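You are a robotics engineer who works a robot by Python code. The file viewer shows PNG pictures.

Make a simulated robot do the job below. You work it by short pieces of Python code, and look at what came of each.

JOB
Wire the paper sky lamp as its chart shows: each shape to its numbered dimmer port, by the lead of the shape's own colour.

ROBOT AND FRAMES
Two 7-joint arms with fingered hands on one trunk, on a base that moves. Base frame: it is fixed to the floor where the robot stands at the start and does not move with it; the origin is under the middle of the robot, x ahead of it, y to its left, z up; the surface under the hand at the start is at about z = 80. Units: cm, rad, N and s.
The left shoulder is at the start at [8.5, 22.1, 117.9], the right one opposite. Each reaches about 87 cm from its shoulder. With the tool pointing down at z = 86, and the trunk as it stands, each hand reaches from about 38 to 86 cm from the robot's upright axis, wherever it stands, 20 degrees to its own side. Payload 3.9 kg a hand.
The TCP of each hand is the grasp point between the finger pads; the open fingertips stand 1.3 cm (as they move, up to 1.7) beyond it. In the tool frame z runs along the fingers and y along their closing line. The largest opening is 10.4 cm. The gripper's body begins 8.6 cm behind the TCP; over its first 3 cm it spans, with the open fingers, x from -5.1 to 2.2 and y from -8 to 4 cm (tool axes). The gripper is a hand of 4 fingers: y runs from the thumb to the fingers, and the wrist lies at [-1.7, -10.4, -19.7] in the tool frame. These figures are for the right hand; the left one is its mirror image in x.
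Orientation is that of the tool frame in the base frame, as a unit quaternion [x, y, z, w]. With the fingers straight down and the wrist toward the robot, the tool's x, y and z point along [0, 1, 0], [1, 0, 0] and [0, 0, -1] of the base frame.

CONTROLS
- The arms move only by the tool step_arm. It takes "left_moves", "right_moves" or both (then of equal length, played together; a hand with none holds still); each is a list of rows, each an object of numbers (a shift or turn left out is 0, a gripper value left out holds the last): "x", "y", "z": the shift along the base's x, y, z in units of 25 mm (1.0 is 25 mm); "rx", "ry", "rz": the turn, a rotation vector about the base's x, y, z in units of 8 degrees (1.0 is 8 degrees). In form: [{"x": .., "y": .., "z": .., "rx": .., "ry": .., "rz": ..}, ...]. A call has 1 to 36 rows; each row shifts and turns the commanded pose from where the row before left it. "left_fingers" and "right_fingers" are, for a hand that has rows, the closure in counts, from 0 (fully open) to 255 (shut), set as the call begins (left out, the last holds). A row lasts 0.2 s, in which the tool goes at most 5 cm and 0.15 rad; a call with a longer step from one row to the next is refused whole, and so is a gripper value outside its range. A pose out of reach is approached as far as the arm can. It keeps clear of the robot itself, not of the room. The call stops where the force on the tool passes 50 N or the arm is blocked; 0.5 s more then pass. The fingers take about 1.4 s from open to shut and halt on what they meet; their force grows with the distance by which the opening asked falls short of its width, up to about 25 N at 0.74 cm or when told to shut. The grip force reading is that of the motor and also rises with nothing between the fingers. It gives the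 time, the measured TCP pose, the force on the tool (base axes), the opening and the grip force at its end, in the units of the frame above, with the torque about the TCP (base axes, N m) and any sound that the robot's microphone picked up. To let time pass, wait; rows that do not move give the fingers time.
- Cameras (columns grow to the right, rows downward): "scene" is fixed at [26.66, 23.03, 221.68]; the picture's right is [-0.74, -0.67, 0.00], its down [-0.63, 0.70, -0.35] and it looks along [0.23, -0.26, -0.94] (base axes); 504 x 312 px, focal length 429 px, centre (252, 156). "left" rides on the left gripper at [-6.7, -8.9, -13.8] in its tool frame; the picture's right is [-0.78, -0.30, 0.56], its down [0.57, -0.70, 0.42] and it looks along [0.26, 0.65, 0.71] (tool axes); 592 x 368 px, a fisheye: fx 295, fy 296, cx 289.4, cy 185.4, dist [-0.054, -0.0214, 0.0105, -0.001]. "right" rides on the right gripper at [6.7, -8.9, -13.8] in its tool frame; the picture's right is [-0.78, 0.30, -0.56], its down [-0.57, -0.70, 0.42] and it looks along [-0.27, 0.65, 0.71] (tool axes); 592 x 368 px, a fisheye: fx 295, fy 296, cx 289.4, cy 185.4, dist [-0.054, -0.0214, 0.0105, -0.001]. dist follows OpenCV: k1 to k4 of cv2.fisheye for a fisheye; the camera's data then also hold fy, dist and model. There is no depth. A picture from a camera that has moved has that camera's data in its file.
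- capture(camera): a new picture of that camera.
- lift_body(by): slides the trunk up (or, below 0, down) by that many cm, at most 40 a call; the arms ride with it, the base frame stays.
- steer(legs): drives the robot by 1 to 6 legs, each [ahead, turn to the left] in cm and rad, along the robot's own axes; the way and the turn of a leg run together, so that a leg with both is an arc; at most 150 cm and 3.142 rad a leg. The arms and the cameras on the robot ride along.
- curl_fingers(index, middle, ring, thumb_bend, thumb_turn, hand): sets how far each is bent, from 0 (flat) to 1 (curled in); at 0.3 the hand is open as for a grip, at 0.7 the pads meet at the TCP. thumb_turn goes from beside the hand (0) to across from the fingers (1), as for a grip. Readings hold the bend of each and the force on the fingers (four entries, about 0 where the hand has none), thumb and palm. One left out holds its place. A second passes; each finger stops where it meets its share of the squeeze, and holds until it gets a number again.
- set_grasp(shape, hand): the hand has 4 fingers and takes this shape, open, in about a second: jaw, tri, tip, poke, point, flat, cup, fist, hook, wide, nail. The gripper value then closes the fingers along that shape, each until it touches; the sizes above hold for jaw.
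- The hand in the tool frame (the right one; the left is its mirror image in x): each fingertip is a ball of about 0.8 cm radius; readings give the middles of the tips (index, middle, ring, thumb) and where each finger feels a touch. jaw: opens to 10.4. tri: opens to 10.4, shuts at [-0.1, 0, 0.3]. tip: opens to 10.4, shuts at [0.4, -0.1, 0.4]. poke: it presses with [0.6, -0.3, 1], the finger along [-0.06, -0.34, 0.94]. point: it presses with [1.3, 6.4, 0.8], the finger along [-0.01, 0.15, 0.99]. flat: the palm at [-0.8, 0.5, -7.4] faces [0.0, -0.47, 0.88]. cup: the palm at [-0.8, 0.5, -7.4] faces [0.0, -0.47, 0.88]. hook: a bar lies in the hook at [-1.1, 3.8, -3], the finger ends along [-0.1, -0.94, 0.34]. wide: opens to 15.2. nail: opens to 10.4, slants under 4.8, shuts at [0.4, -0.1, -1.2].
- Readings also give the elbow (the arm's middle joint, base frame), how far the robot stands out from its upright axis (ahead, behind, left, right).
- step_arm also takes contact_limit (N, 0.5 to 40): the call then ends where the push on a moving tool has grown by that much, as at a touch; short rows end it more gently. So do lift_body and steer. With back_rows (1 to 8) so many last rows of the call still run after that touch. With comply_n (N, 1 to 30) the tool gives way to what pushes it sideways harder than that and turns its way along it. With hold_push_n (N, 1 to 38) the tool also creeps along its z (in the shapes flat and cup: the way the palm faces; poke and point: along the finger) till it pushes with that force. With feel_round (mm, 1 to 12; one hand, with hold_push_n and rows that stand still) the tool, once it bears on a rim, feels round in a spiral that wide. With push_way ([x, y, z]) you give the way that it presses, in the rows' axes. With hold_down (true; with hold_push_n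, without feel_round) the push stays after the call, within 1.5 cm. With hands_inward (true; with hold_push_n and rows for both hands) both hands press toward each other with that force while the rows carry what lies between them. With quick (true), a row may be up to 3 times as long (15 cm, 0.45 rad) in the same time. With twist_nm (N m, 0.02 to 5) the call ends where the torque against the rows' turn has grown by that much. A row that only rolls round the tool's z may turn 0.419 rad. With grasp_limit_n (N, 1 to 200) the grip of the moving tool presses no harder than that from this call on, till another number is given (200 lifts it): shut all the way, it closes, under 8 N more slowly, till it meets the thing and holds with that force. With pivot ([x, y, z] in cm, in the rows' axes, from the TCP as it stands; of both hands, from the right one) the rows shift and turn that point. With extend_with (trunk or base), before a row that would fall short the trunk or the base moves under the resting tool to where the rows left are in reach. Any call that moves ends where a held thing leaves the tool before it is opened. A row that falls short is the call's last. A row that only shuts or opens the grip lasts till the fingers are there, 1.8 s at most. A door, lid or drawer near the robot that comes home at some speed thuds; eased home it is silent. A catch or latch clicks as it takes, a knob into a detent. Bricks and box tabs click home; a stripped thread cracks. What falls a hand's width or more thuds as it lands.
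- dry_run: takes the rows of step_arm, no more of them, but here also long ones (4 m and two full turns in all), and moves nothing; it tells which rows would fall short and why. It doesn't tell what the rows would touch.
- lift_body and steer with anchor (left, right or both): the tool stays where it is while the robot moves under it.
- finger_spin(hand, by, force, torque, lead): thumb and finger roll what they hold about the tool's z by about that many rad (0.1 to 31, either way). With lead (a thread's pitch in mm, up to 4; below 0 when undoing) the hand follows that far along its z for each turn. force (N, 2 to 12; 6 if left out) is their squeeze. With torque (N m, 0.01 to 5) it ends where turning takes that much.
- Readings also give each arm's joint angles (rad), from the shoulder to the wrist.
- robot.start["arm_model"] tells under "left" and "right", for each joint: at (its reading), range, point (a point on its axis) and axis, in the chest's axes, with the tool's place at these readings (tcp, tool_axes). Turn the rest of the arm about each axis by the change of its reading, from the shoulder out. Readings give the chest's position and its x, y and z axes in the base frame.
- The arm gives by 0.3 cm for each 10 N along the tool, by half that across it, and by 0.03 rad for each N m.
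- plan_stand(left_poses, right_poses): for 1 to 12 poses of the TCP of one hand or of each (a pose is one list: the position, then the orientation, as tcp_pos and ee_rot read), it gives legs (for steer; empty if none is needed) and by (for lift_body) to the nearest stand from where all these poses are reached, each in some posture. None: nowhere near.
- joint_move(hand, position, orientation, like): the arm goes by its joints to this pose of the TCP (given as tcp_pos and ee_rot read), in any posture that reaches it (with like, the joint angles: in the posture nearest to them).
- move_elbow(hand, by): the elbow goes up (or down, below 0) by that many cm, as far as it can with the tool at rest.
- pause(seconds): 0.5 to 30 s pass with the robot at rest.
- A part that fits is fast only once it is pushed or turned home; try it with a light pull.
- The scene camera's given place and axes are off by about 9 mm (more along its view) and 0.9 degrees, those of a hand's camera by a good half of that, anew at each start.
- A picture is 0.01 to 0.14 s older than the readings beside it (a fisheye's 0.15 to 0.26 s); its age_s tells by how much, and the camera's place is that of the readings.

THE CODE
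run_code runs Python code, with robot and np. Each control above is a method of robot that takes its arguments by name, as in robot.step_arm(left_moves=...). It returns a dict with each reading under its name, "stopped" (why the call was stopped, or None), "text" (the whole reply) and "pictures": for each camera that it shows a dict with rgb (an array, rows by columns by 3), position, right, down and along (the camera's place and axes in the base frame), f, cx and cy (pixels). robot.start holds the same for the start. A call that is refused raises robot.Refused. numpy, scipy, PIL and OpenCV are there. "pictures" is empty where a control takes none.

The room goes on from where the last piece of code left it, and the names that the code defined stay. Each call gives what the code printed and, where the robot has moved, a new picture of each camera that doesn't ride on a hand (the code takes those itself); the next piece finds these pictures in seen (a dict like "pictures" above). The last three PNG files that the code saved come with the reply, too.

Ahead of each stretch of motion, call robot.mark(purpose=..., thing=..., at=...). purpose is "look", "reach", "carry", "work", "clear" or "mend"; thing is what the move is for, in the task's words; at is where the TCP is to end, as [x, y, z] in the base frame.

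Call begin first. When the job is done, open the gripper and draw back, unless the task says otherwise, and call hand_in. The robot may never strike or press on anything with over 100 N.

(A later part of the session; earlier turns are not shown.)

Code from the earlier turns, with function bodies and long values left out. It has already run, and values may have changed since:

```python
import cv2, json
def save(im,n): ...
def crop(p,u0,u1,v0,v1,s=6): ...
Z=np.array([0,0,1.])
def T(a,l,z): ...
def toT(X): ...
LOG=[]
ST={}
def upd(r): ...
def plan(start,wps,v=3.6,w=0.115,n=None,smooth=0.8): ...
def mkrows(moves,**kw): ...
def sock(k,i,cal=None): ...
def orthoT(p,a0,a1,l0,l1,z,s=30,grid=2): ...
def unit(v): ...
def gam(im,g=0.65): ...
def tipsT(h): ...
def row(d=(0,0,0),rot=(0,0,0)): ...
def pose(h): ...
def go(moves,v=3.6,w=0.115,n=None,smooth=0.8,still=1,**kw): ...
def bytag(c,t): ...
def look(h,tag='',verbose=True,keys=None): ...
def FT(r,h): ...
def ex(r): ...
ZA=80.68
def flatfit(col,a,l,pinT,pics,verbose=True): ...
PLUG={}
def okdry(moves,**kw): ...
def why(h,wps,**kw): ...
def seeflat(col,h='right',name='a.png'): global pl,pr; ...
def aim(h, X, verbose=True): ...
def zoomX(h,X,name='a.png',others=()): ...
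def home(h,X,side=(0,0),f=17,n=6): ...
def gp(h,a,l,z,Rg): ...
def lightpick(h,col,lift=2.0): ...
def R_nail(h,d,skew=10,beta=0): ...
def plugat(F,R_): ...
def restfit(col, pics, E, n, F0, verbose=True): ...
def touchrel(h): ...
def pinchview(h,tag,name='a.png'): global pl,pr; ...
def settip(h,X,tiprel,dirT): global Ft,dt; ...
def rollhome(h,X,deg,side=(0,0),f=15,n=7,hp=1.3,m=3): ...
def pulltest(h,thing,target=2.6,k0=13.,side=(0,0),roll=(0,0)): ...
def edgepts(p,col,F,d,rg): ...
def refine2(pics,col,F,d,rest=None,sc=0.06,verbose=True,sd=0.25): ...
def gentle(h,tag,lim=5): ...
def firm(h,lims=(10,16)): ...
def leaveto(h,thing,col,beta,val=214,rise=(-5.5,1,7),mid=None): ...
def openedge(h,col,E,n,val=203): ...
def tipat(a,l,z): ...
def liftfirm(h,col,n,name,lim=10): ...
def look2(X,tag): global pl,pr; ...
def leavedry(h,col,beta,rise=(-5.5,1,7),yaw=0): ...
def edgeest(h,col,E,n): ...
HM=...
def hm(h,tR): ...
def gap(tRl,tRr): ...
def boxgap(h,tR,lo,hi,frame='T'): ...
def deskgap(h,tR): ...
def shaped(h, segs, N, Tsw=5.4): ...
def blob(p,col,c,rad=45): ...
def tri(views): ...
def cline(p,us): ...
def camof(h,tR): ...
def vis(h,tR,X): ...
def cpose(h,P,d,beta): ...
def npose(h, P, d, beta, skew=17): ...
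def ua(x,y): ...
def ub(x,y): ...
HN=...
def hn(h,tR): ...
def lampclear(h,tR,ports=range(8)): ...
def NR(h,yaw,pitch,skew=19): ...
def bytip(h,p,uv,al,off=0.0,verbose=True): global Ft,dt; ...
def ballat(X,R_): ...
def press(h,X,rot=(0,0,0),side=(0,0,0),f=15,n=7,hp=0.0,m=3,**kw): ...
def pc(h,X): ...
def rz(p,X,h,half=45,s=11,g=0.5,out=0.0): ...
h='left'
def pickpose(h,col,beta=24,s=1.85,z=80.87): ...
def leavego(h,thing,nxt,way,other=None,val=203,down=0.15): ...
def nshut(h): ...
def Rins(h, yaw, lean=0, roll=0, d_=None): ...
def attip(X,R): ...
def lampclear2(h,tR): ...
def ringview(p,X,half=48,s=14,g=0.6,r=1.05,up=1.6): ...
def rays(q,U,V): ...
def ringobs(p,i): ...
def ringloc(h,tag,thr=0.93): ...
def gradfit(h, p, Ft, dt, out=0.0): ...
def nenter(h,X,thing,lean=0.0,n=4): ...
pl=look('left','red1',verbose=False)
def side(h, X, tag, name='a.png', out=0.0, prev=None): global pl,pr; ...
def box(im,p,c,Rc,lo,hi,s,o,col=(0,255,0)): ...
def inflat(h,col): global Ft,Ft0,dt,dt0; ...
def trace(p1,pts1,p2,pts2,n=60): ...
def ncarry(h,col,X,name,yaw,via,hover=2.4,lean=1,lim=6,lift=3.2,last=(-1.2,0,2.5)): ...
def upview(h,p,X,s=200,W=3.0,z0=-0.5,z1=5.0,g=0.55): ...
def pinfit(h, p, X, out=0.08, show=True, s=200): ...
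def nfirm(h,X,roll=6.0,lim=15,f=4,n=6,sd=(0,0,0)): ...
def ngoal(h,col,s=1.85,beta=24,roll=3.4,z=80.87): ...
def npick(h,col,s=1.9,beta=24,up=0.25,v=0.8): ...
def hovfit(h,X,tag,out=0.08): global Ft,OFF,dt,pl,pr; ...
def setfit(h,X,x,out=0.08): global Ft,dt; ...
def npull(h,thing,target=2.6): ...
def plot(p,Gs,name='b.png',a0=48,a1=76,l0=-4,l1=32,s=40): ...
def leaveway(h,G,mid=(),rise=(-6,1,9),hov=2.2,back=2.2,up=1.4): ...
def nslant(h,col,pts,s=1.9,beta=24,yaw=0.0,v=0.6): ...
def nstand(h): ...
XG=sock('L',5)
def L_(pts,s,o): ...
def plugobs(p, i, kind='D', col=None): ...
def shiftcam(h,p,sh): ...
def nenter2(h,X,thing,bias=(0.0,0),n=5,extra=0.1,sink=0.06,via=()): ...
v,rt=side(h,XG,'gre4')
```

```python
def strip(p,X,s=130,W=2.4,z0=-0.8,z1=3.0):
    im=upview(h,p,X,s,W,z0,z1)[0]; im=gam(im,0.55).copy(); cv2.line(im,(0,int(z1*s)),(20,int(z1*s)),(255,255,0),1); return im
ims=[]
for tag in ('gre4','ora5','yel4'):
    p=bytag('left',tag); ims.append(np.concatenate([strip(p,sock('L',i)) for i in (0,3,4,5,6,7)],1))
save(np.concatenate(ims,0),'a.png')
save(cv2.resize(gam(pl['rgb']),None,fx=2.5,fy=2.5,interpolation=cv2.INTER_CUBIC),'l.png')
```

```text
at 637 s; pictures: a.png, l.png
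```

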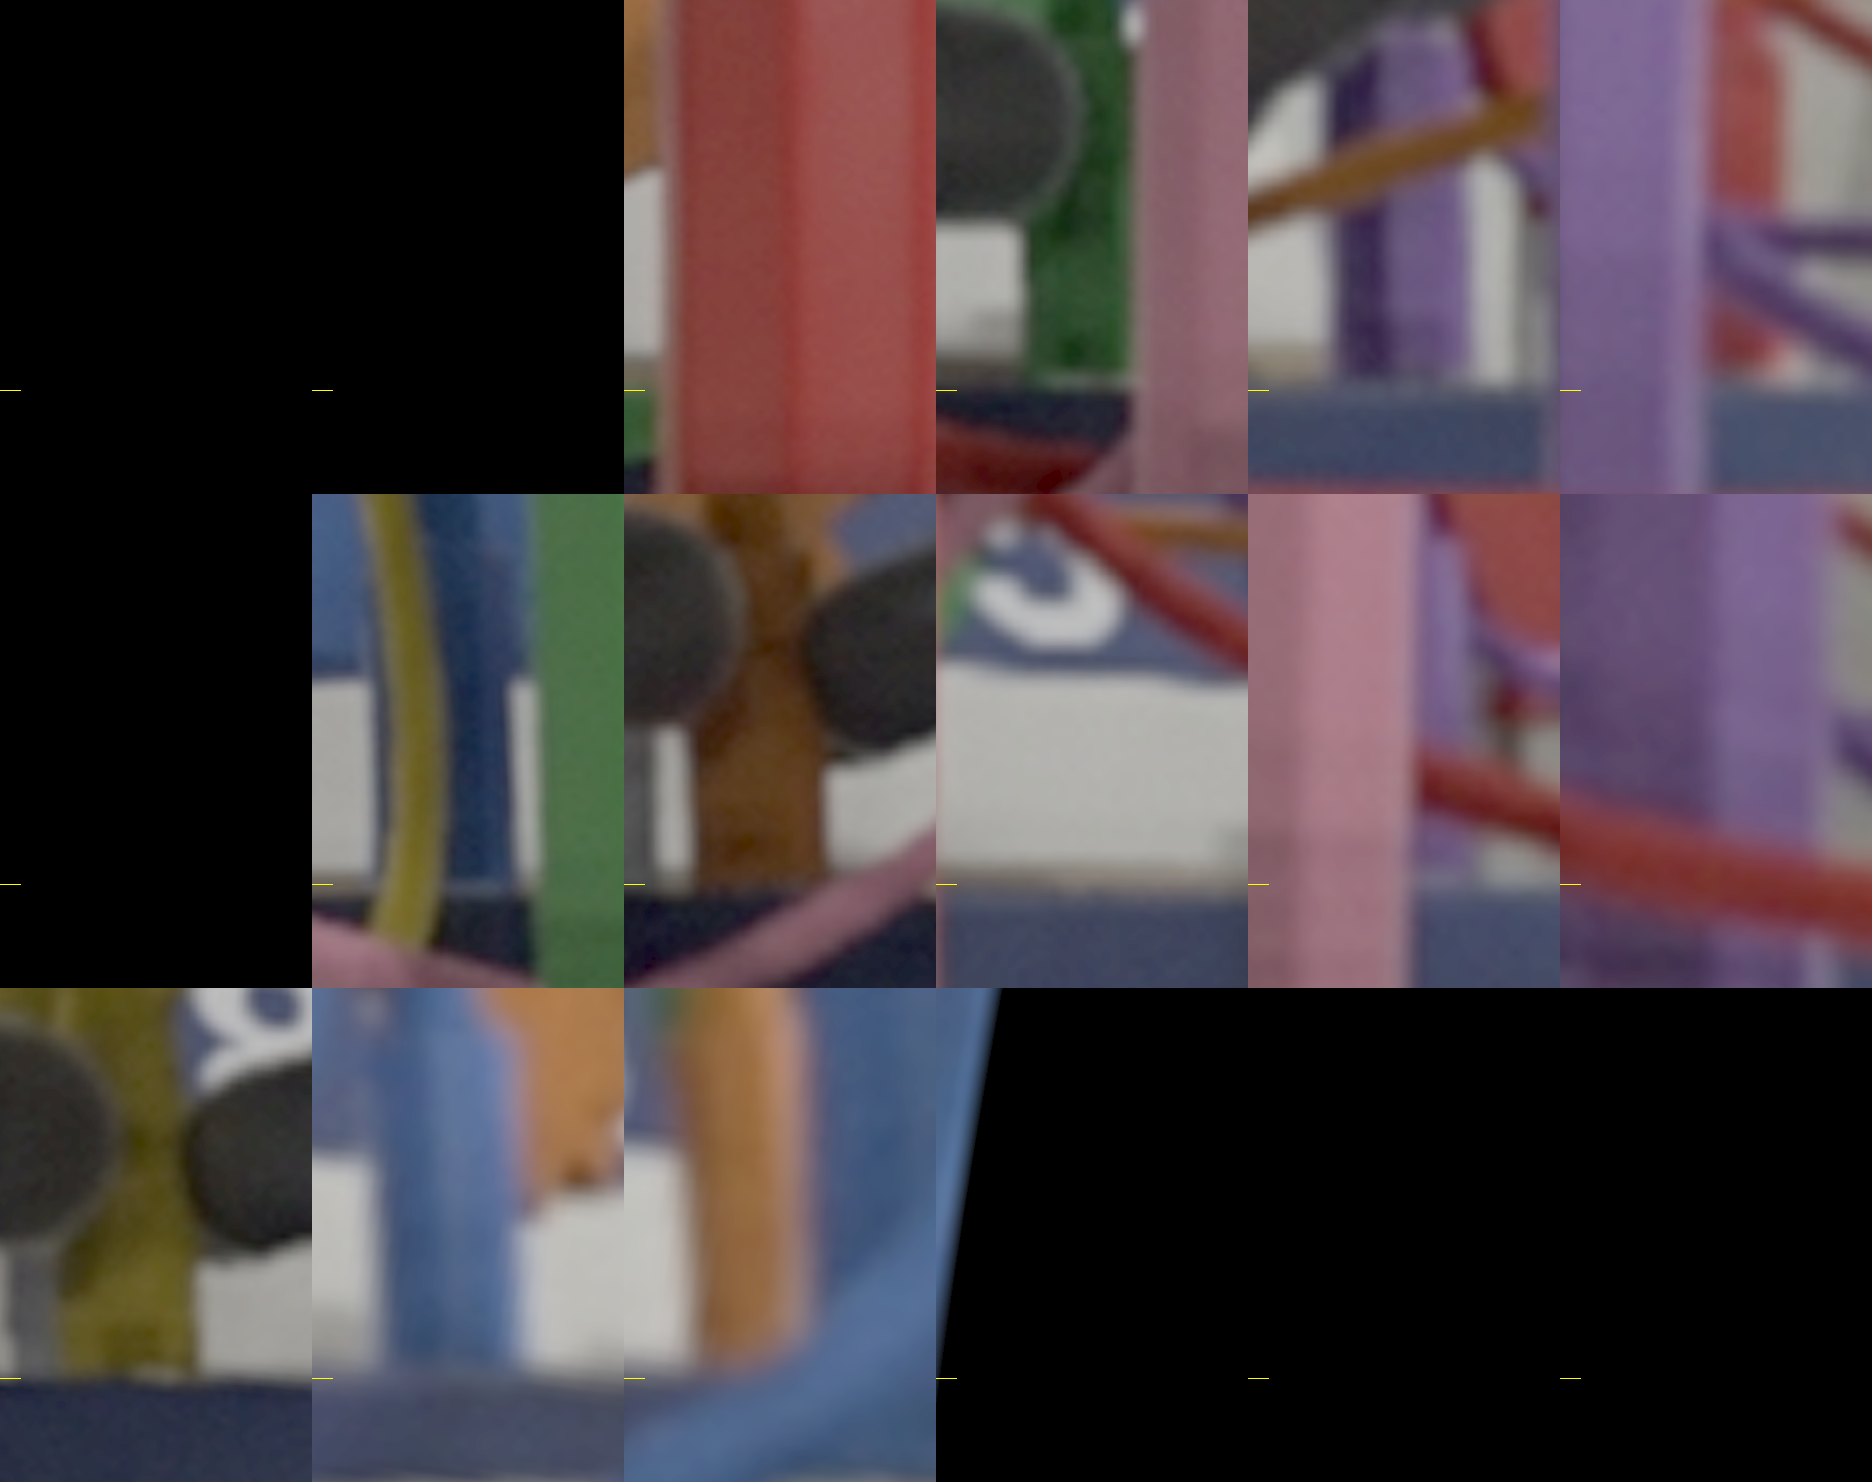

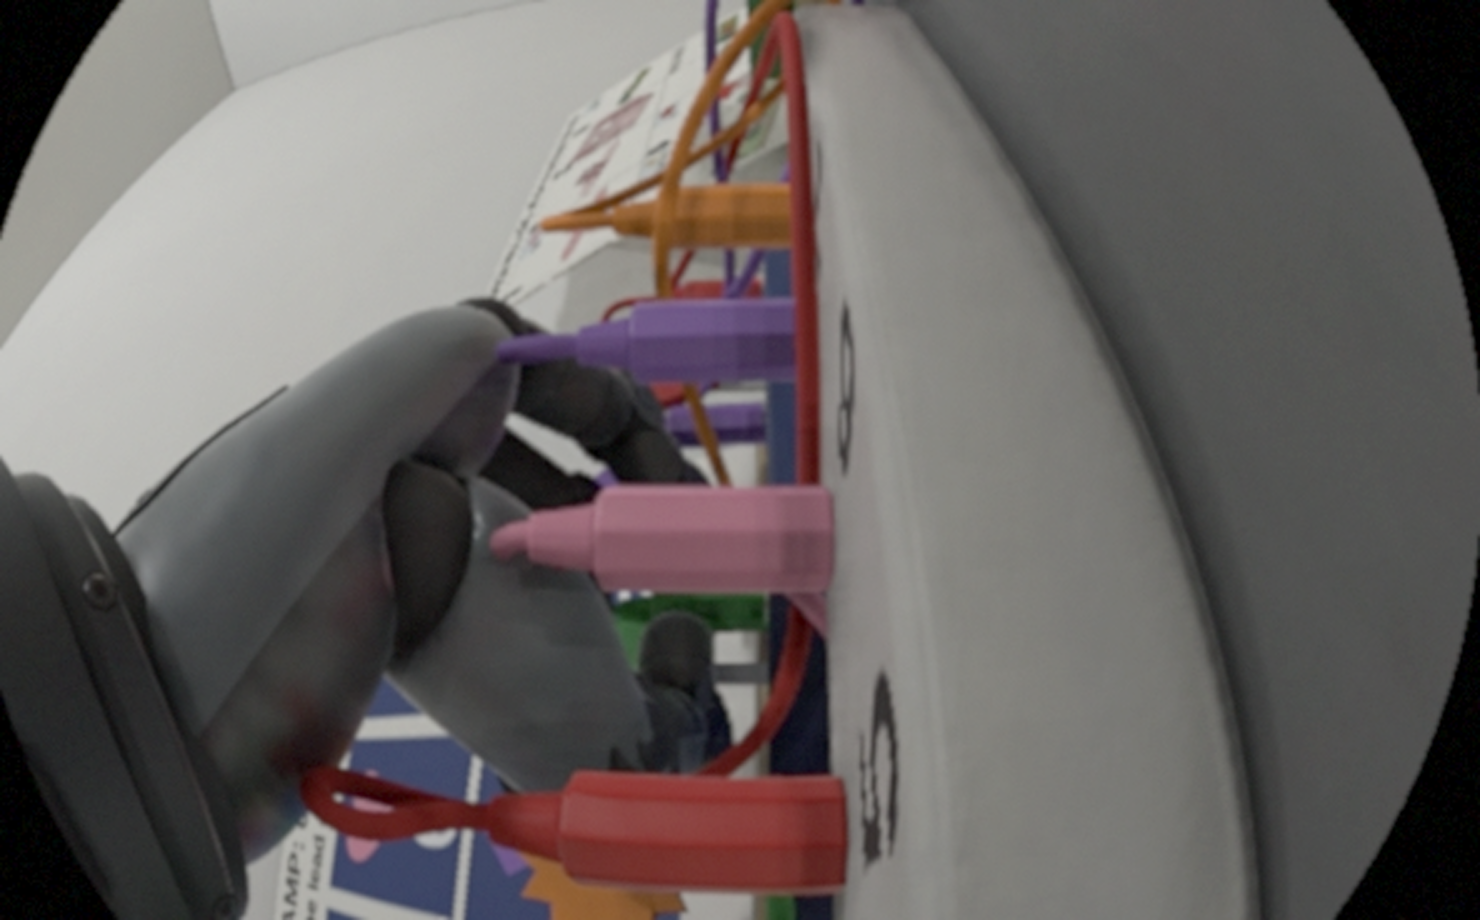

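```python
F=npull(h,'green lead plug in the leaf socket')
v,rt=side(h,XG,'gre5')
LAMPP=[0,3,4,5,6,7]
pr=look('right','gre5',verbose=False); print(len(pr['ob']))
if len(pr['ob'])<3: pr['ext']=bytag('right','purplef')['ext']
PLUG['pink']=flatfit('pink',66.1,8.6,(0.25,-1),[pr]); print(flatfit('pink',66.1,8.6,(0.2,-1),[bytag('left','grep')]))
plot(pr,[])
save(gam(crop(pr,30,230,100,290,7),0.7),'r.png')
```

```text
up 0.88 [-0.2 -1.1 -0. ] now [-0.2 -0.2 -0.7] z 84.56 []
up 1.03 [-0.7 -0.  -4.4] now [-1.1 -0.8 -5. ] z 84.62 []
view [ 0.88 -0.48  0.  ] right [-0.48 -0.88  0.  ] cam z 83.17 pc [-0.03  0.14  1.77] tips [-0.76, 0.7, -1.15] [0.2, -1.26, -1.3]
0
pink centre [66.01  8.63 80.68] dir [ 0.316 -0.949  0.   ] cost -14.1
pink centre [66.28  8.33 80.68] dir [ 0.245 -0.97   0.   ] cost -22.5
(array([ 64.19802474, -18.45815658,  80.68      ]), array([-0.15679729, -0.98763081,  0.        ]))
at 639 s; pictures: scene, a.png, b.png, r.png
```

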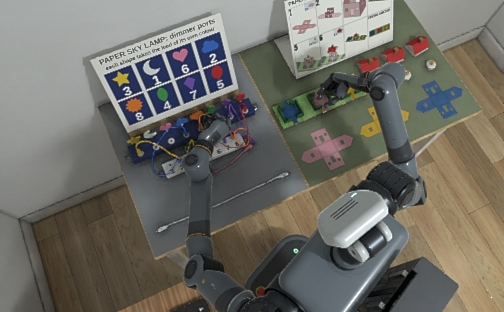

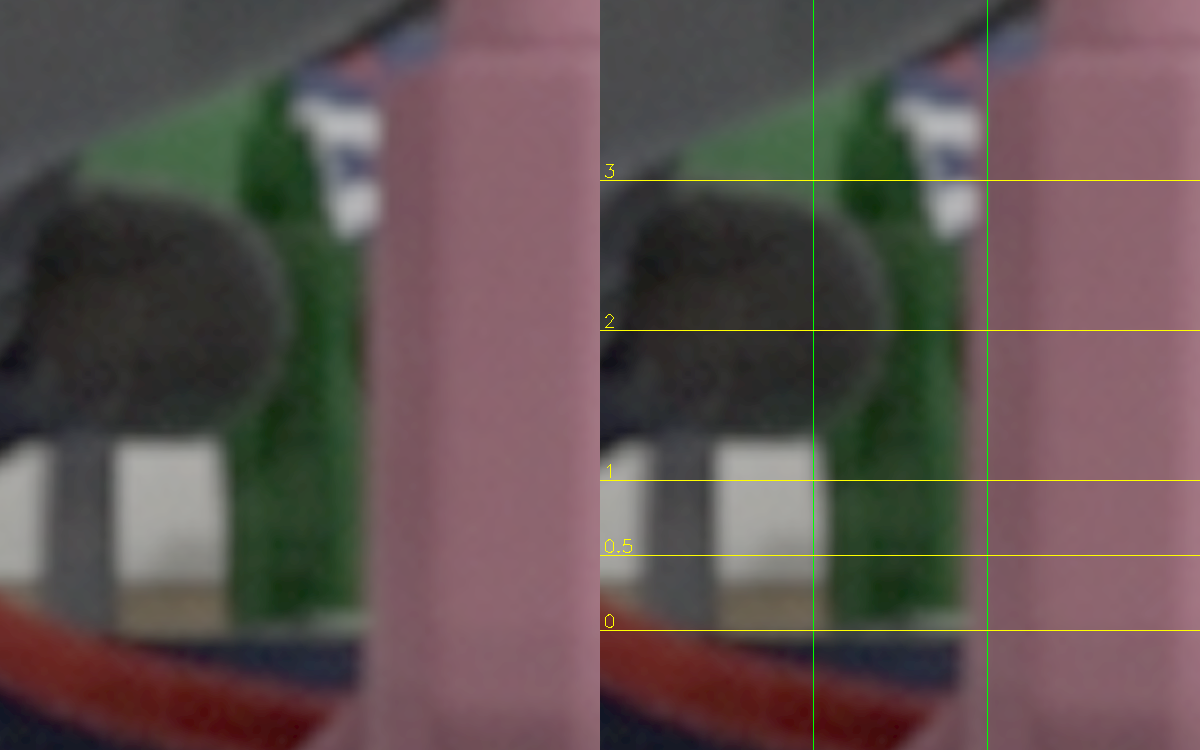

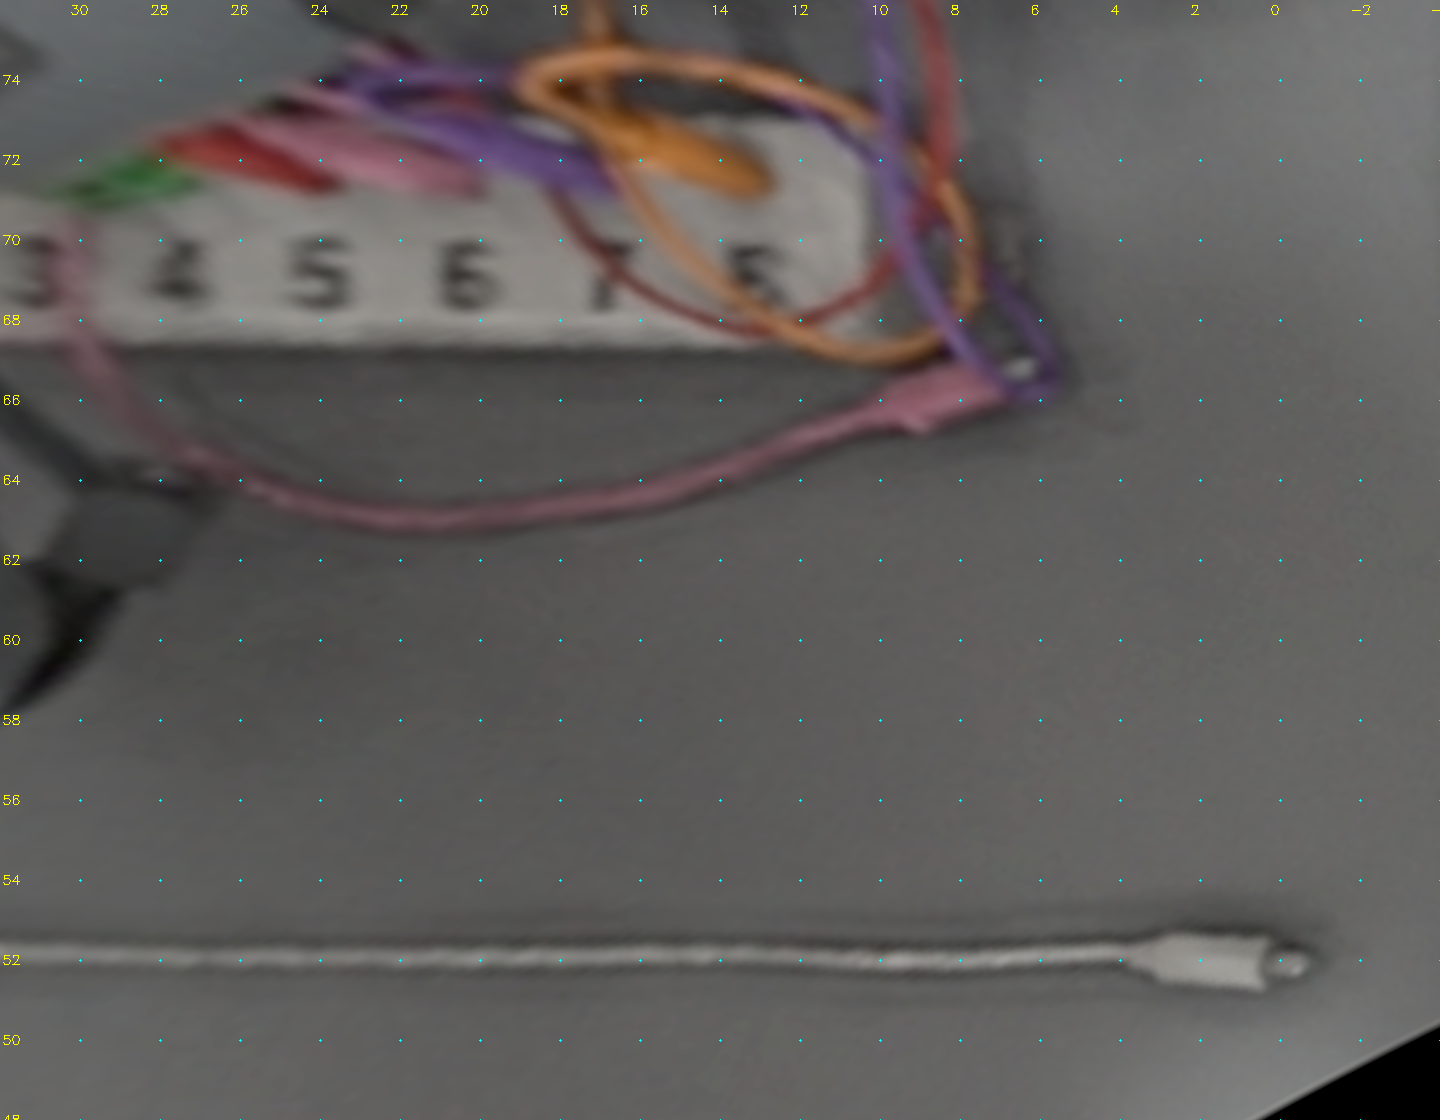

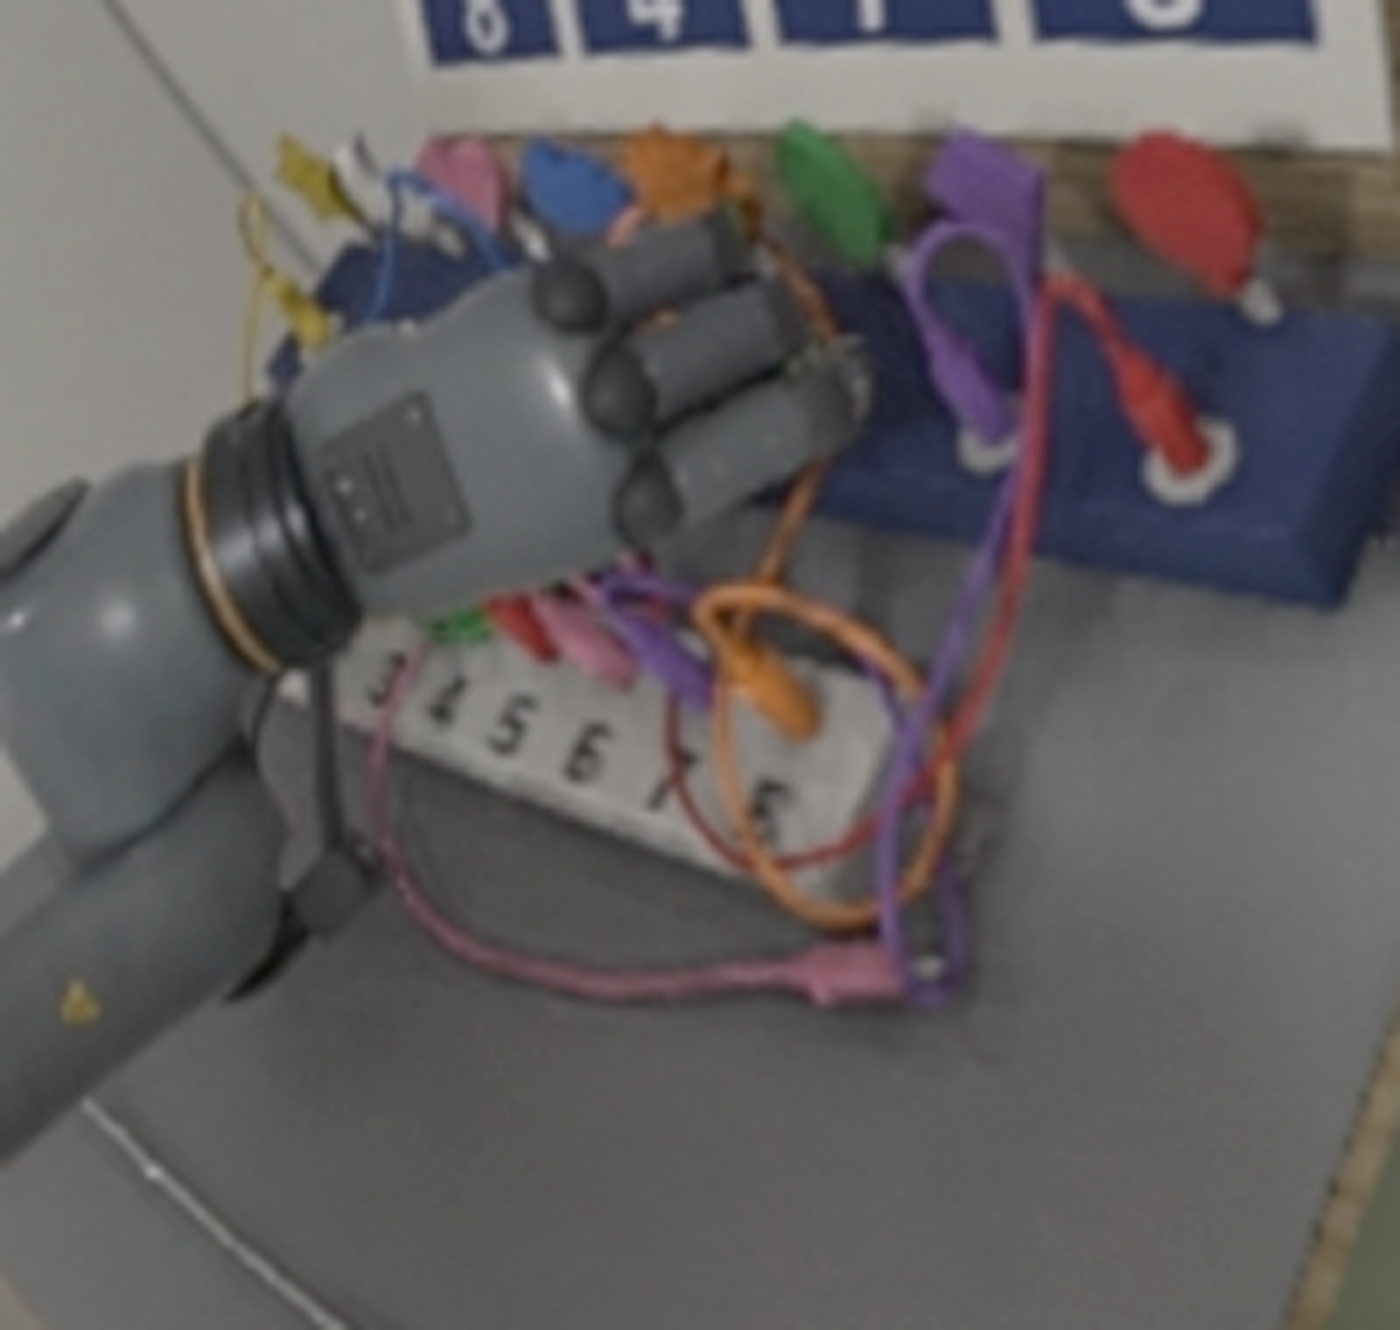

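```python
PLUG['pink']=(T(66.25,8.36,ZA),unit(T(0.25,-0.97,0)))
for L in LOG:
    for hh in ('left','right'):
        w=L.get(hh+'_gripper_width',0)
        if 3<w<9.5 and L.get(hh+'_shape') in('nail','tip') and L['time_s']>0: print(L['time_s'],hh,L[hh+'_shape'],w,L[hh+'_fingertips'][0],L[hh+'_fingertips'][3]) if int(L['time_s']*10)%7==0 else None
print(HM.round(1))
for ang in (30,45,55,65):
    dd=T(np.sin(np.radians(ang)),-np.cos(np.radians(ang)),0); G=npose(h,T(64.3,9,80.87),dd,22)
    wl=leaveway(h,G,rise=(-7,0.5,9),mid=[(T(66,12,95),0.6)]); print(ang,why(h,wl+[G]),boxgap(h,G,(67.6,8.8,0),(72.4,38,82.4)),hn(h,G)[[0,1,2,10,12,13,19]].round(1).tolist(),gap(G,pose('right')))
```

```text
[[  0.8   1.5   0.4   0.8]
 [  1.    3.4  -1.8   1. ]
 [  1.3   5.   -4.5   1.2]
 [  1.3   3.5  -8.    1.4]
 [ -1.1   0.   -4.5   0.9]
 [ -1.1   3.2  -4.    1.2]
 [ -1.1   3.5  -7.5   1.4]
 [ -3.   -0.7  -5.4   0.9]
 [ -3.6   2.8  -4.8   1.2]
 [ -3.6   3.   -8.    1.4]
 [  0.   -1.8   0.3   0.8]
 [  0.   -3.2  -2.    1.1]
 [  0.   -4.   -5.    1.5]
 [  0.   -3.8  -8.    1.9]
 [ -1.4  -1.  -10.5   3.8]
 [ -1.6  -5.5 -14.5   4. ]
 [ -1.7 -10.4 -19.7   5.5]
 [  6.7  -8.9 -13.8   2.8]
 [  4.   -8.  -15.    2. ]]
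30 (26, 'every row is in reach') (np.float64(-0.5), 1) [[65.2, 9.4, 80.8], [66.7, 10.9, 81.5], [67.8, 12.9, 83.2], [63.1, 14.1, 81.5], [63.2, 8.4, 80.9], [61.7, 7.5, 82.1], [60.3, 3.0, 95.7]] (np.float64(16.6), 17, 0)
45 (27, 'every row is in reach') (np.float64(0.2), 1) [[65.1, 9.7, 80.8], [66.1, 11.5, 81.5], [66.7, 13.7, 83.2], [61.9, 13.6, 81.5], [63.3, 8.2, 80.9], [62.2, 6.8, 82.1], [62.0, 2.2, 95.7]] (np.float64(15.5), 17, 0)
55 (28, 'every row is in reach') (np.float64(0.8), 1) [[65.0, 9.8, 80.8], [65.6, 11.8, 81.5], [65.8, 14.0, 83.2], [61.1, 13.1, 81.5], [63.5, 8.0, 80.9], [62.6, 6.5, 82.1], [63.2, 1.9, 95.7]] (np.float64(15.0), 17, 0)
65 (29, 'every row is in reach') (np.float64(1.4), 0) [[64.8, 9.9, 80.8], [65.1, 11.9, 81.5], [65.0, 14.2, 83.2], [60.4, 12.5, 81.5], [63.7, 7.9, 80.9], [63.0, 6.2, 82.1], [64.5, 1.8, 95.7]] (np.float64(14.3), 16, 10)
at 639 s; pictures: scene
```

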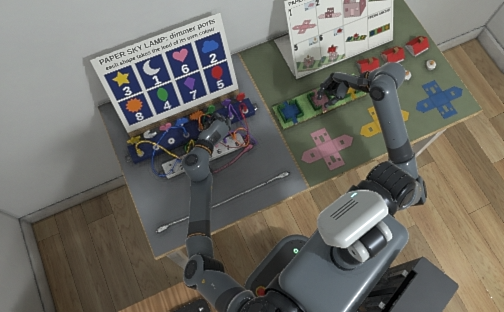

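```python
def leavego(h,thing,nxt,way,other=None,val=203,down=0.15,val2=None):
    oh='right' if h=='left' else 'left'
    mv={h:way}
    if other: mv[oh]=other
    if not okdry(mv): return None
    a=mkrows({h:way},v=3.4,smooth=0.5)[h+'_moves']; k=int(np.argmax(np.cumsum([x['z'] for x in a])*2.5>8.0))+1
    first=[row(T(0,0,-down)),row()]+a[:k]; rest=a[k:]+[row()]*2; kw={}
    robot.mark(purpose='clear',thing=thing,at=way[1][0].round(1).tolist())
    if other: kw[oh+'_moves']=plan(pose(oh),other,n=len(first))
    r=upd(robot.step_arm(**{h+'_moves':first,h+'_fingers':val},**kw)); print('release',r[h+'_gripper_width'],FT(r,h),ex(r))
    if r['stopped'] or np.linalg.norm(r[h+'_wrist_force'])>3.5: return r
    robot.mark(purpose='reach',thing=nxt,at=way[-1][0].round(1).tolist())
    r=upd(robot.step_arm(**{h+'_moves':rest},**({h+'_fingers':val2} if val2 is not None else {}))); print('rows',len(a),k,FT(r,h),ex(r),'err',toT(pose(h)[0]-way[-1][0]).round(2)); return r
dd=T(np.sin(np.radians(55)),-np.cos(np.radians(55)),0); Rp=npose(h,T(64.3,9,80.87),dd,22)[1]
G=(T(66.3,11.4,81.0)-Rp@np.array([-1.05,3.3,0.5]),Rp)
wl=leaveway(h,G,rise=(-7,0.5,9),mid=[(T(66,12,96),0.6)],hov=3.2)
for w in wl: print(toT(w[0]).round(1),(hn(h,w)[:,2]-HN[:,3]).min().round(1),hn(h,w)[19].round(1))
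r=leavego(h,'green lead plug','pink lead plug',wl,down=0.28,val=213,val2=120)
seeflat('pink',h,'a.png')
if len(pr['ob'])<3: pr['ext']=bytag('right','purplef')['ext']
save(gam(crop(pr,50,230,100,310,6),0.7),'r.png'); save(gam(crop(pl,100,400,40,320,4),0.6),'l.png')
print(len(pl['ob']),len(pr['ob']),tipsT(h).round(2),ST['left_fingertips'],ST['left_gripper_width'])
```

```text
[78.1 15.1 87.2] 83.7 [62.6 23.6 85.7]
[73.  15.2 93.7] 90.4 [55.8 19.4 92.4]
[66. 12. 96.] 95.3 [ 53.3   2.2 103.6]
[63.6  9.7 90.6] 91.2 [ 61.7   1.8 106.4]
[64.1  8.7 84.6] 85.2 [ 63.    1.5 100.8]
release 1.79 ('F', [0.2, -0.5, -0.7], 'mean', None) ['stops so far: 1']
rows 28 5 ('F', [0.1, -0.3, -0.4], 'mean', [0.3, -0.2, -0.2]) ['stops so far: 1'] err [-0.25  0.21 -0.18]
pink centre [66.14  8.39 80.68] dir [ 0.292 -0.956  0.   ] cost -30.4
0 0 [[65.73 11.97 85.01]
 [61.38  9.71 88.3 ]
 [59.32 10.12 88.38]
 [62.51  5.6  85.48]] [[-1.03, 3.5, -0.66], [1.08, -0.4, -4.57], [3.01, -0.69, -5.36], [-0.03, -3.59, -0.73]] 5.51
at 646 s; pictures: scene, a.png, r.png, l.png
```

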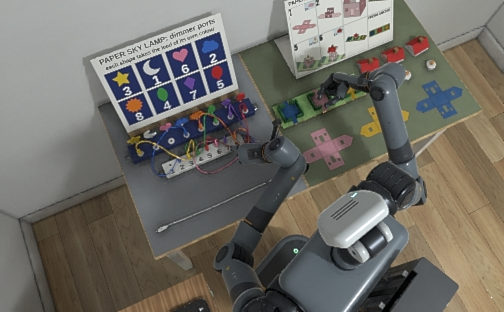

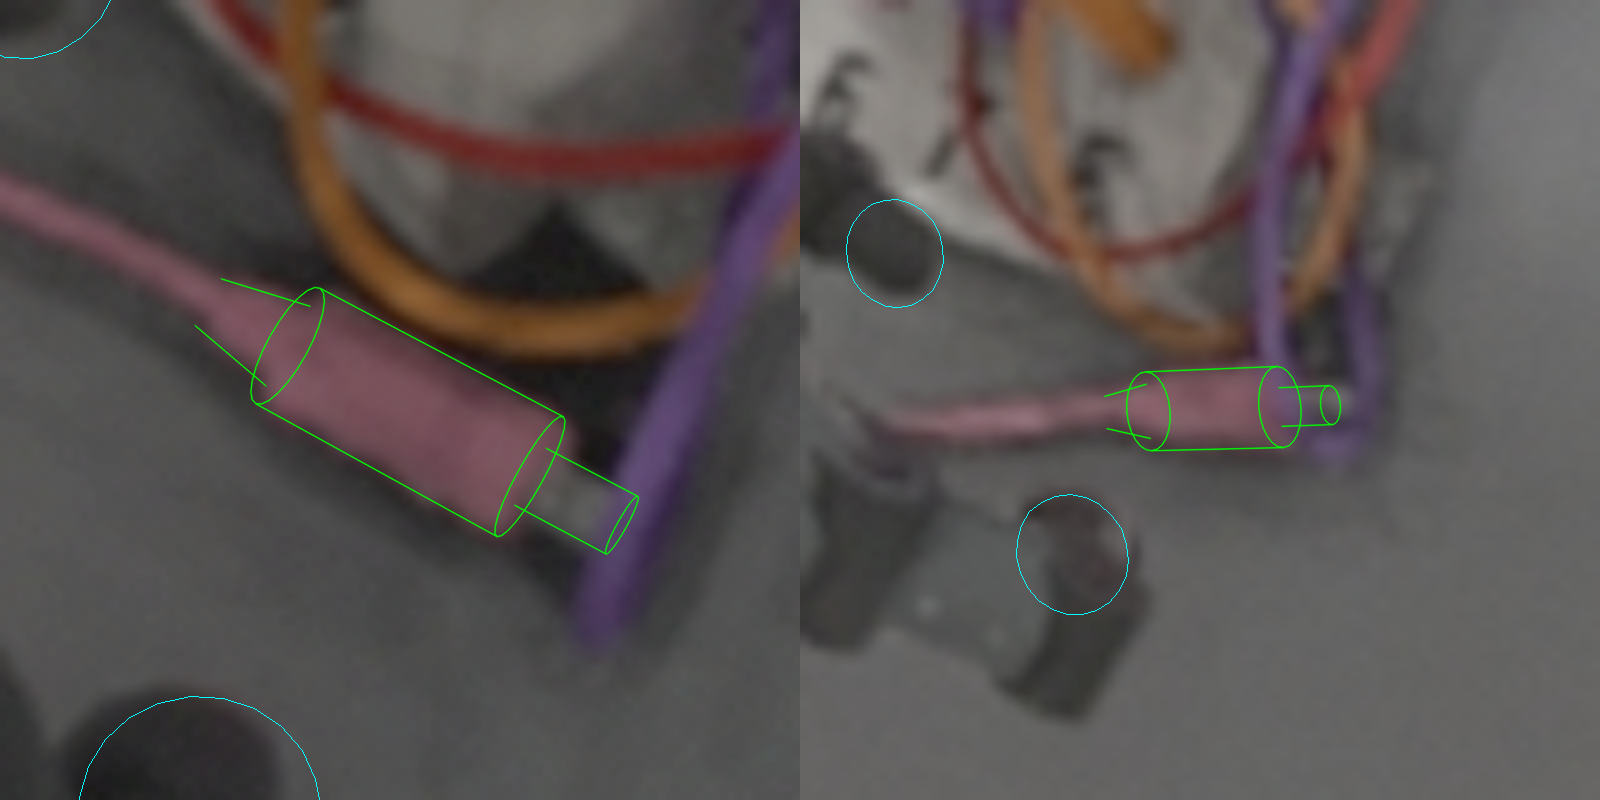

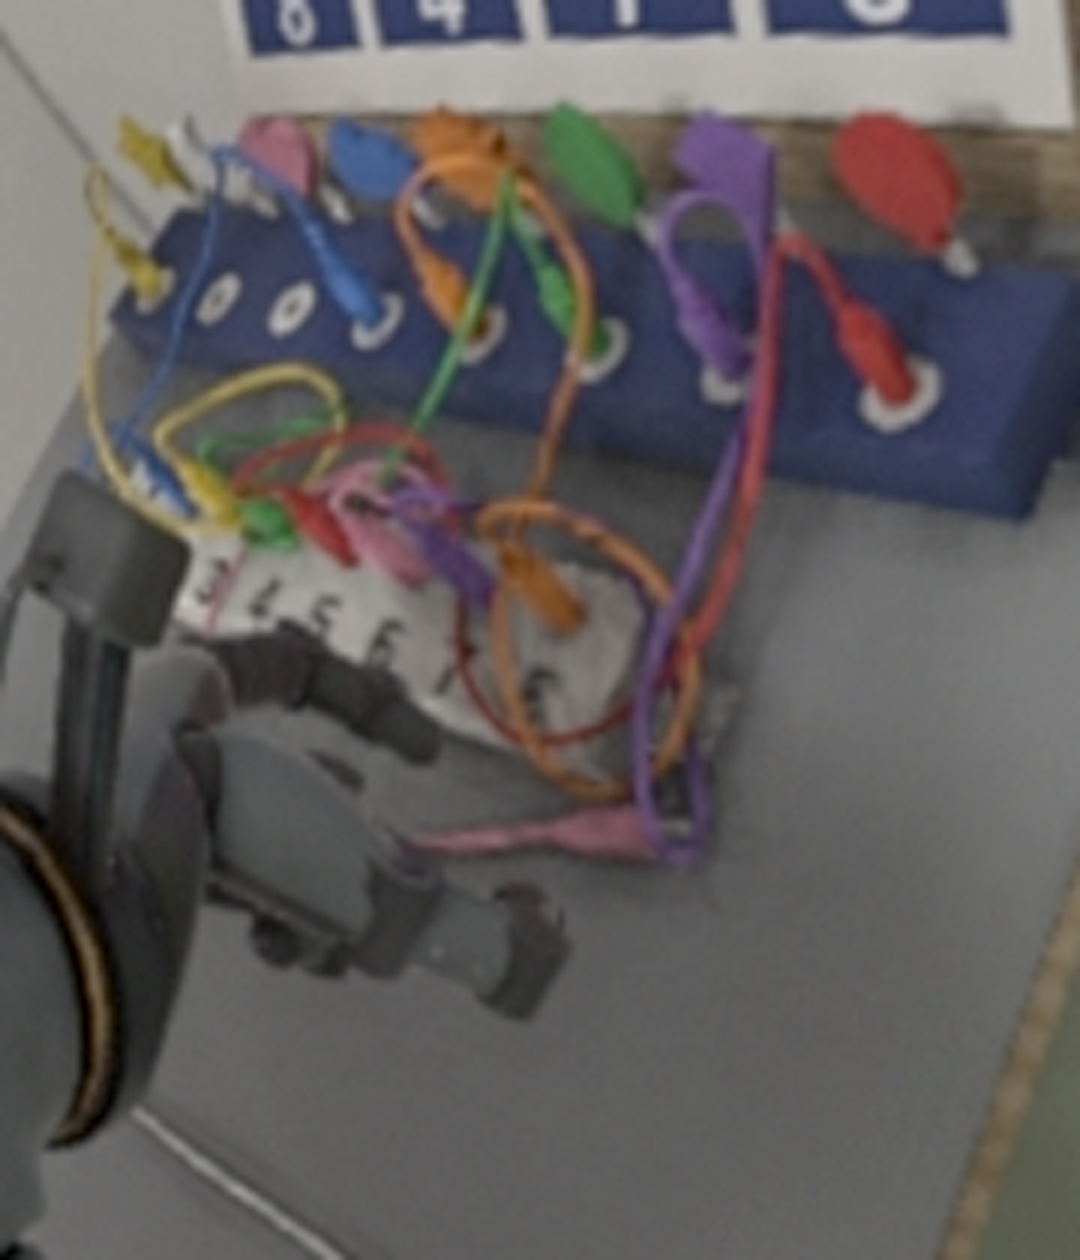

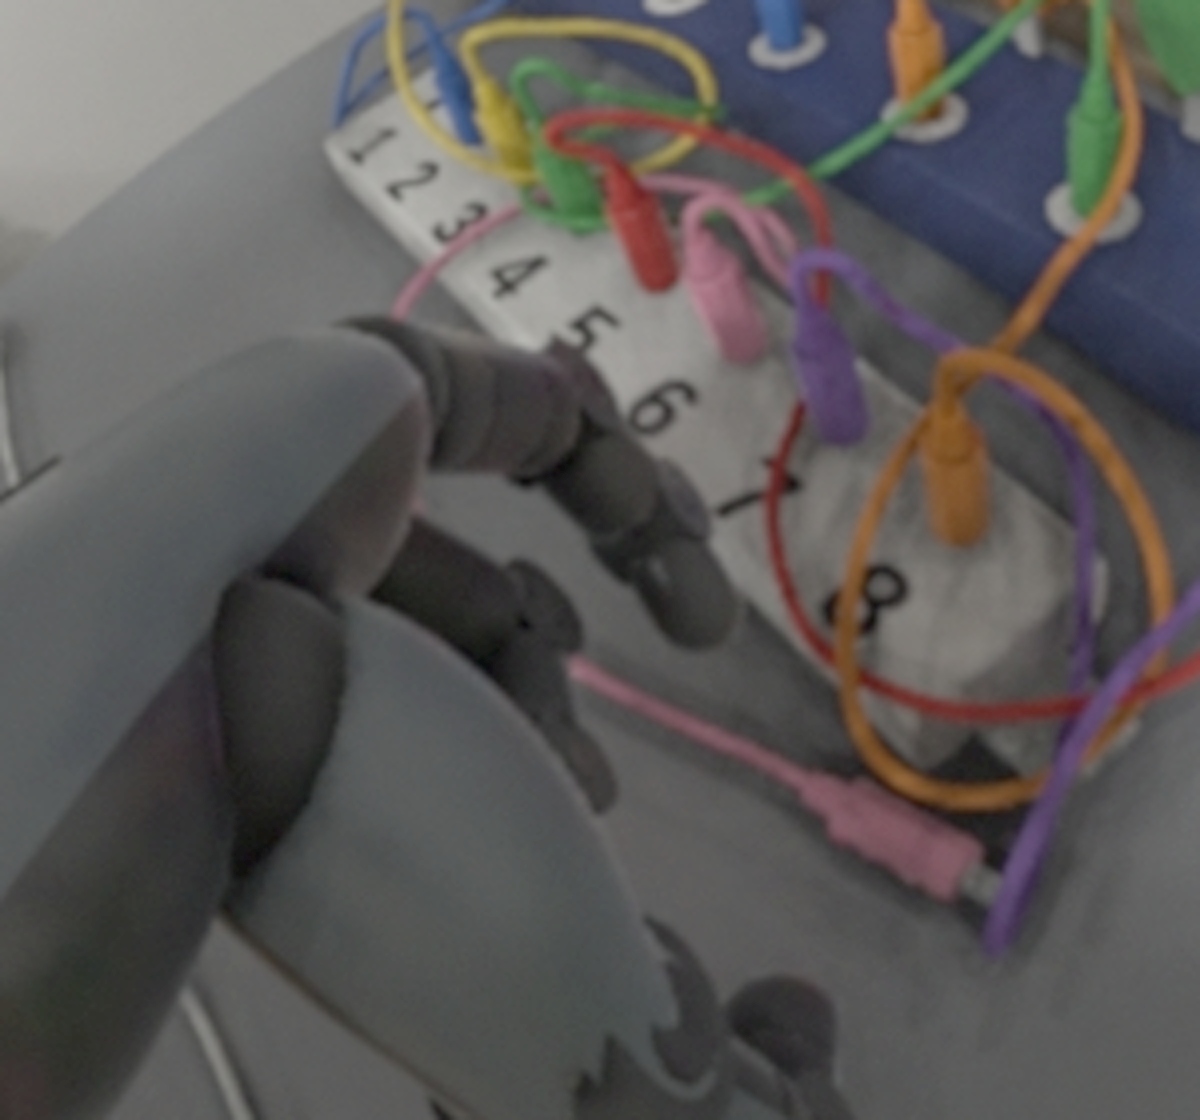

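```python
t,R=pose(h); ti=np.array(ST['left_fingertips'][0])
way=[(T(*p_)-R@ti,R) for p_ in [(66.4,11.6,83.0),(66.45,11.5,81.15),(65.6,10.65,81.08),(63.9,9.9,81.08)]]
robot.mark(purpose='carry',thing='pink lead plug (draw it away from the dimmer)',at=way[-1][0].round(1).tolist())
r=go({h:way},v=0.5,w=0.06,smooth=0.35,still=2,contact_limit=2.5); print(tipsT(h)[[0,3]].round(2),r.get('left_touch'))
pr=look('right','pinkg',verbose=False); pl=look('left','pinkg',verbose=False)
if len(pr['ob'])<3: pr['ext']=bytag('right','purplef')['ext']
a=orthoT(pl,58,70,3,17,80.68,s=65); b=orthoT(pr,58,70,3,17,80.68,s=65); save(np.concatenate([gam(a,0.6),gam(b,0.7)],1),'a.png')
```

```text
left rows 18 err [2.49 1.8  1.59] rot 0.001 w 5.47 ff [0.0, 0.1, 0.0, 0.0, 0.0, 0.0] F [0.1, -0.9, 0.1]
   >> ['stops so far: 1', "stopped in row 8 (left hand): the force on the tool changed by as much as was asked; the commanded pose now lies on the row's line, as far along as the tool got"]
[[66.29 11.63 82.78]
 [63.17  5.32 83.15]] None
at 648 s; pictures: scene, a.png
```

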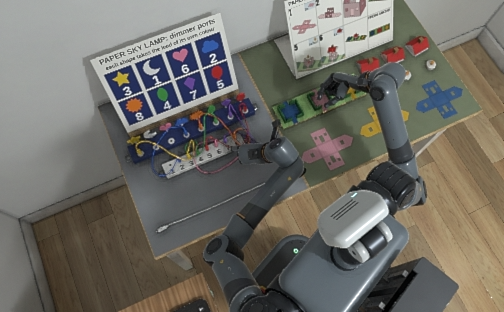

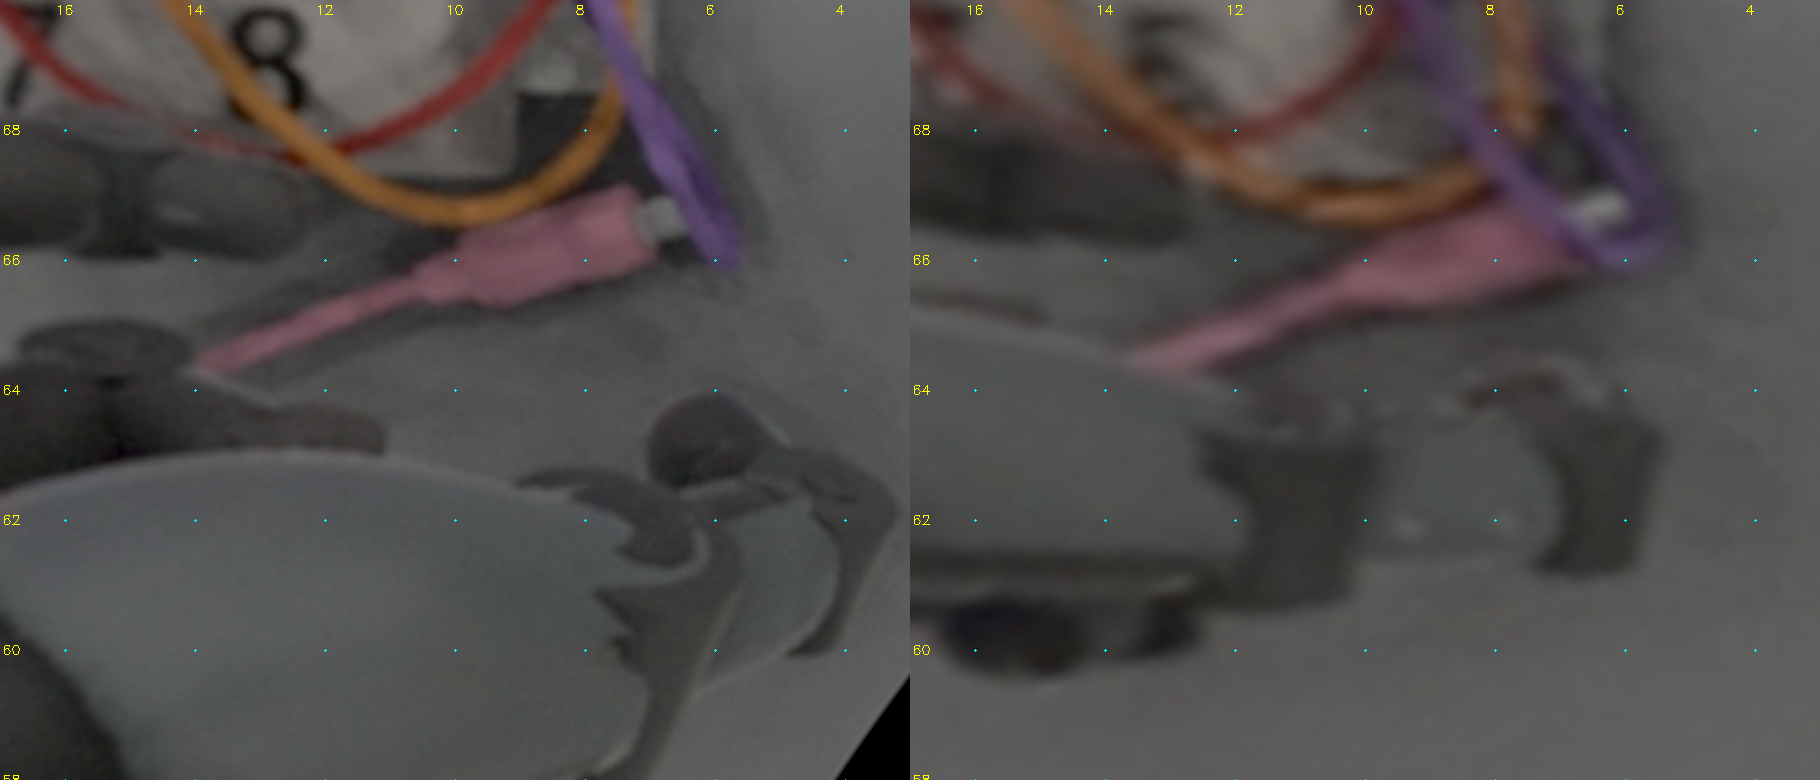

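```python
t,R=pose(h); ti=np.array(ST['left_fingertips'][0]); print(tipsT(h)[0].round(2))
way=[(T(*p_)-R@ti,R) for p_ in [(66.15,11.7,82.4),(66.2,11.7,81.12),(65.5,10.7,81.06),(63.9,9.9,81.06)]]
r=go({h:way},v=0.5,w=0.06,smooth=0.35,still=2,contact_limit=4); print(tipsT(h)[[0,3]].round(2),r.get('left_touch'))
pr=look('right','pinkg',verbose=False); pl=look('left','pinkg',verbose=False)
if len(pr['ob'])<3: pr['ext']=bytag('right','purplef')['ext']
a=orthoT(pl,58,70,3,17,80.68,s=65); b=orthoT(pr,58,70,3,17,80.68,s=65); save(np.concatenate([gam(a,0.6),gam(b,0.7)],1),'a.png')
```

```text
[66.37 11.56 82.8 ]
left rows 14 err [ 0.03 -0.08 -0.03] rot 0.001 w 5.53 ff [0.3, 0.0, 0.1, 0.1, 0.0, 0.0] F [-0.9, -0.4, 0.5]
   >> ['stops so far: 1']
[[63.93  9.84 80.92]
 [60.81  3.52 81.39]] [[-0.47, 3.31, 0.23], None, None, None]
at 651 s; pictures: scene, a.png
```

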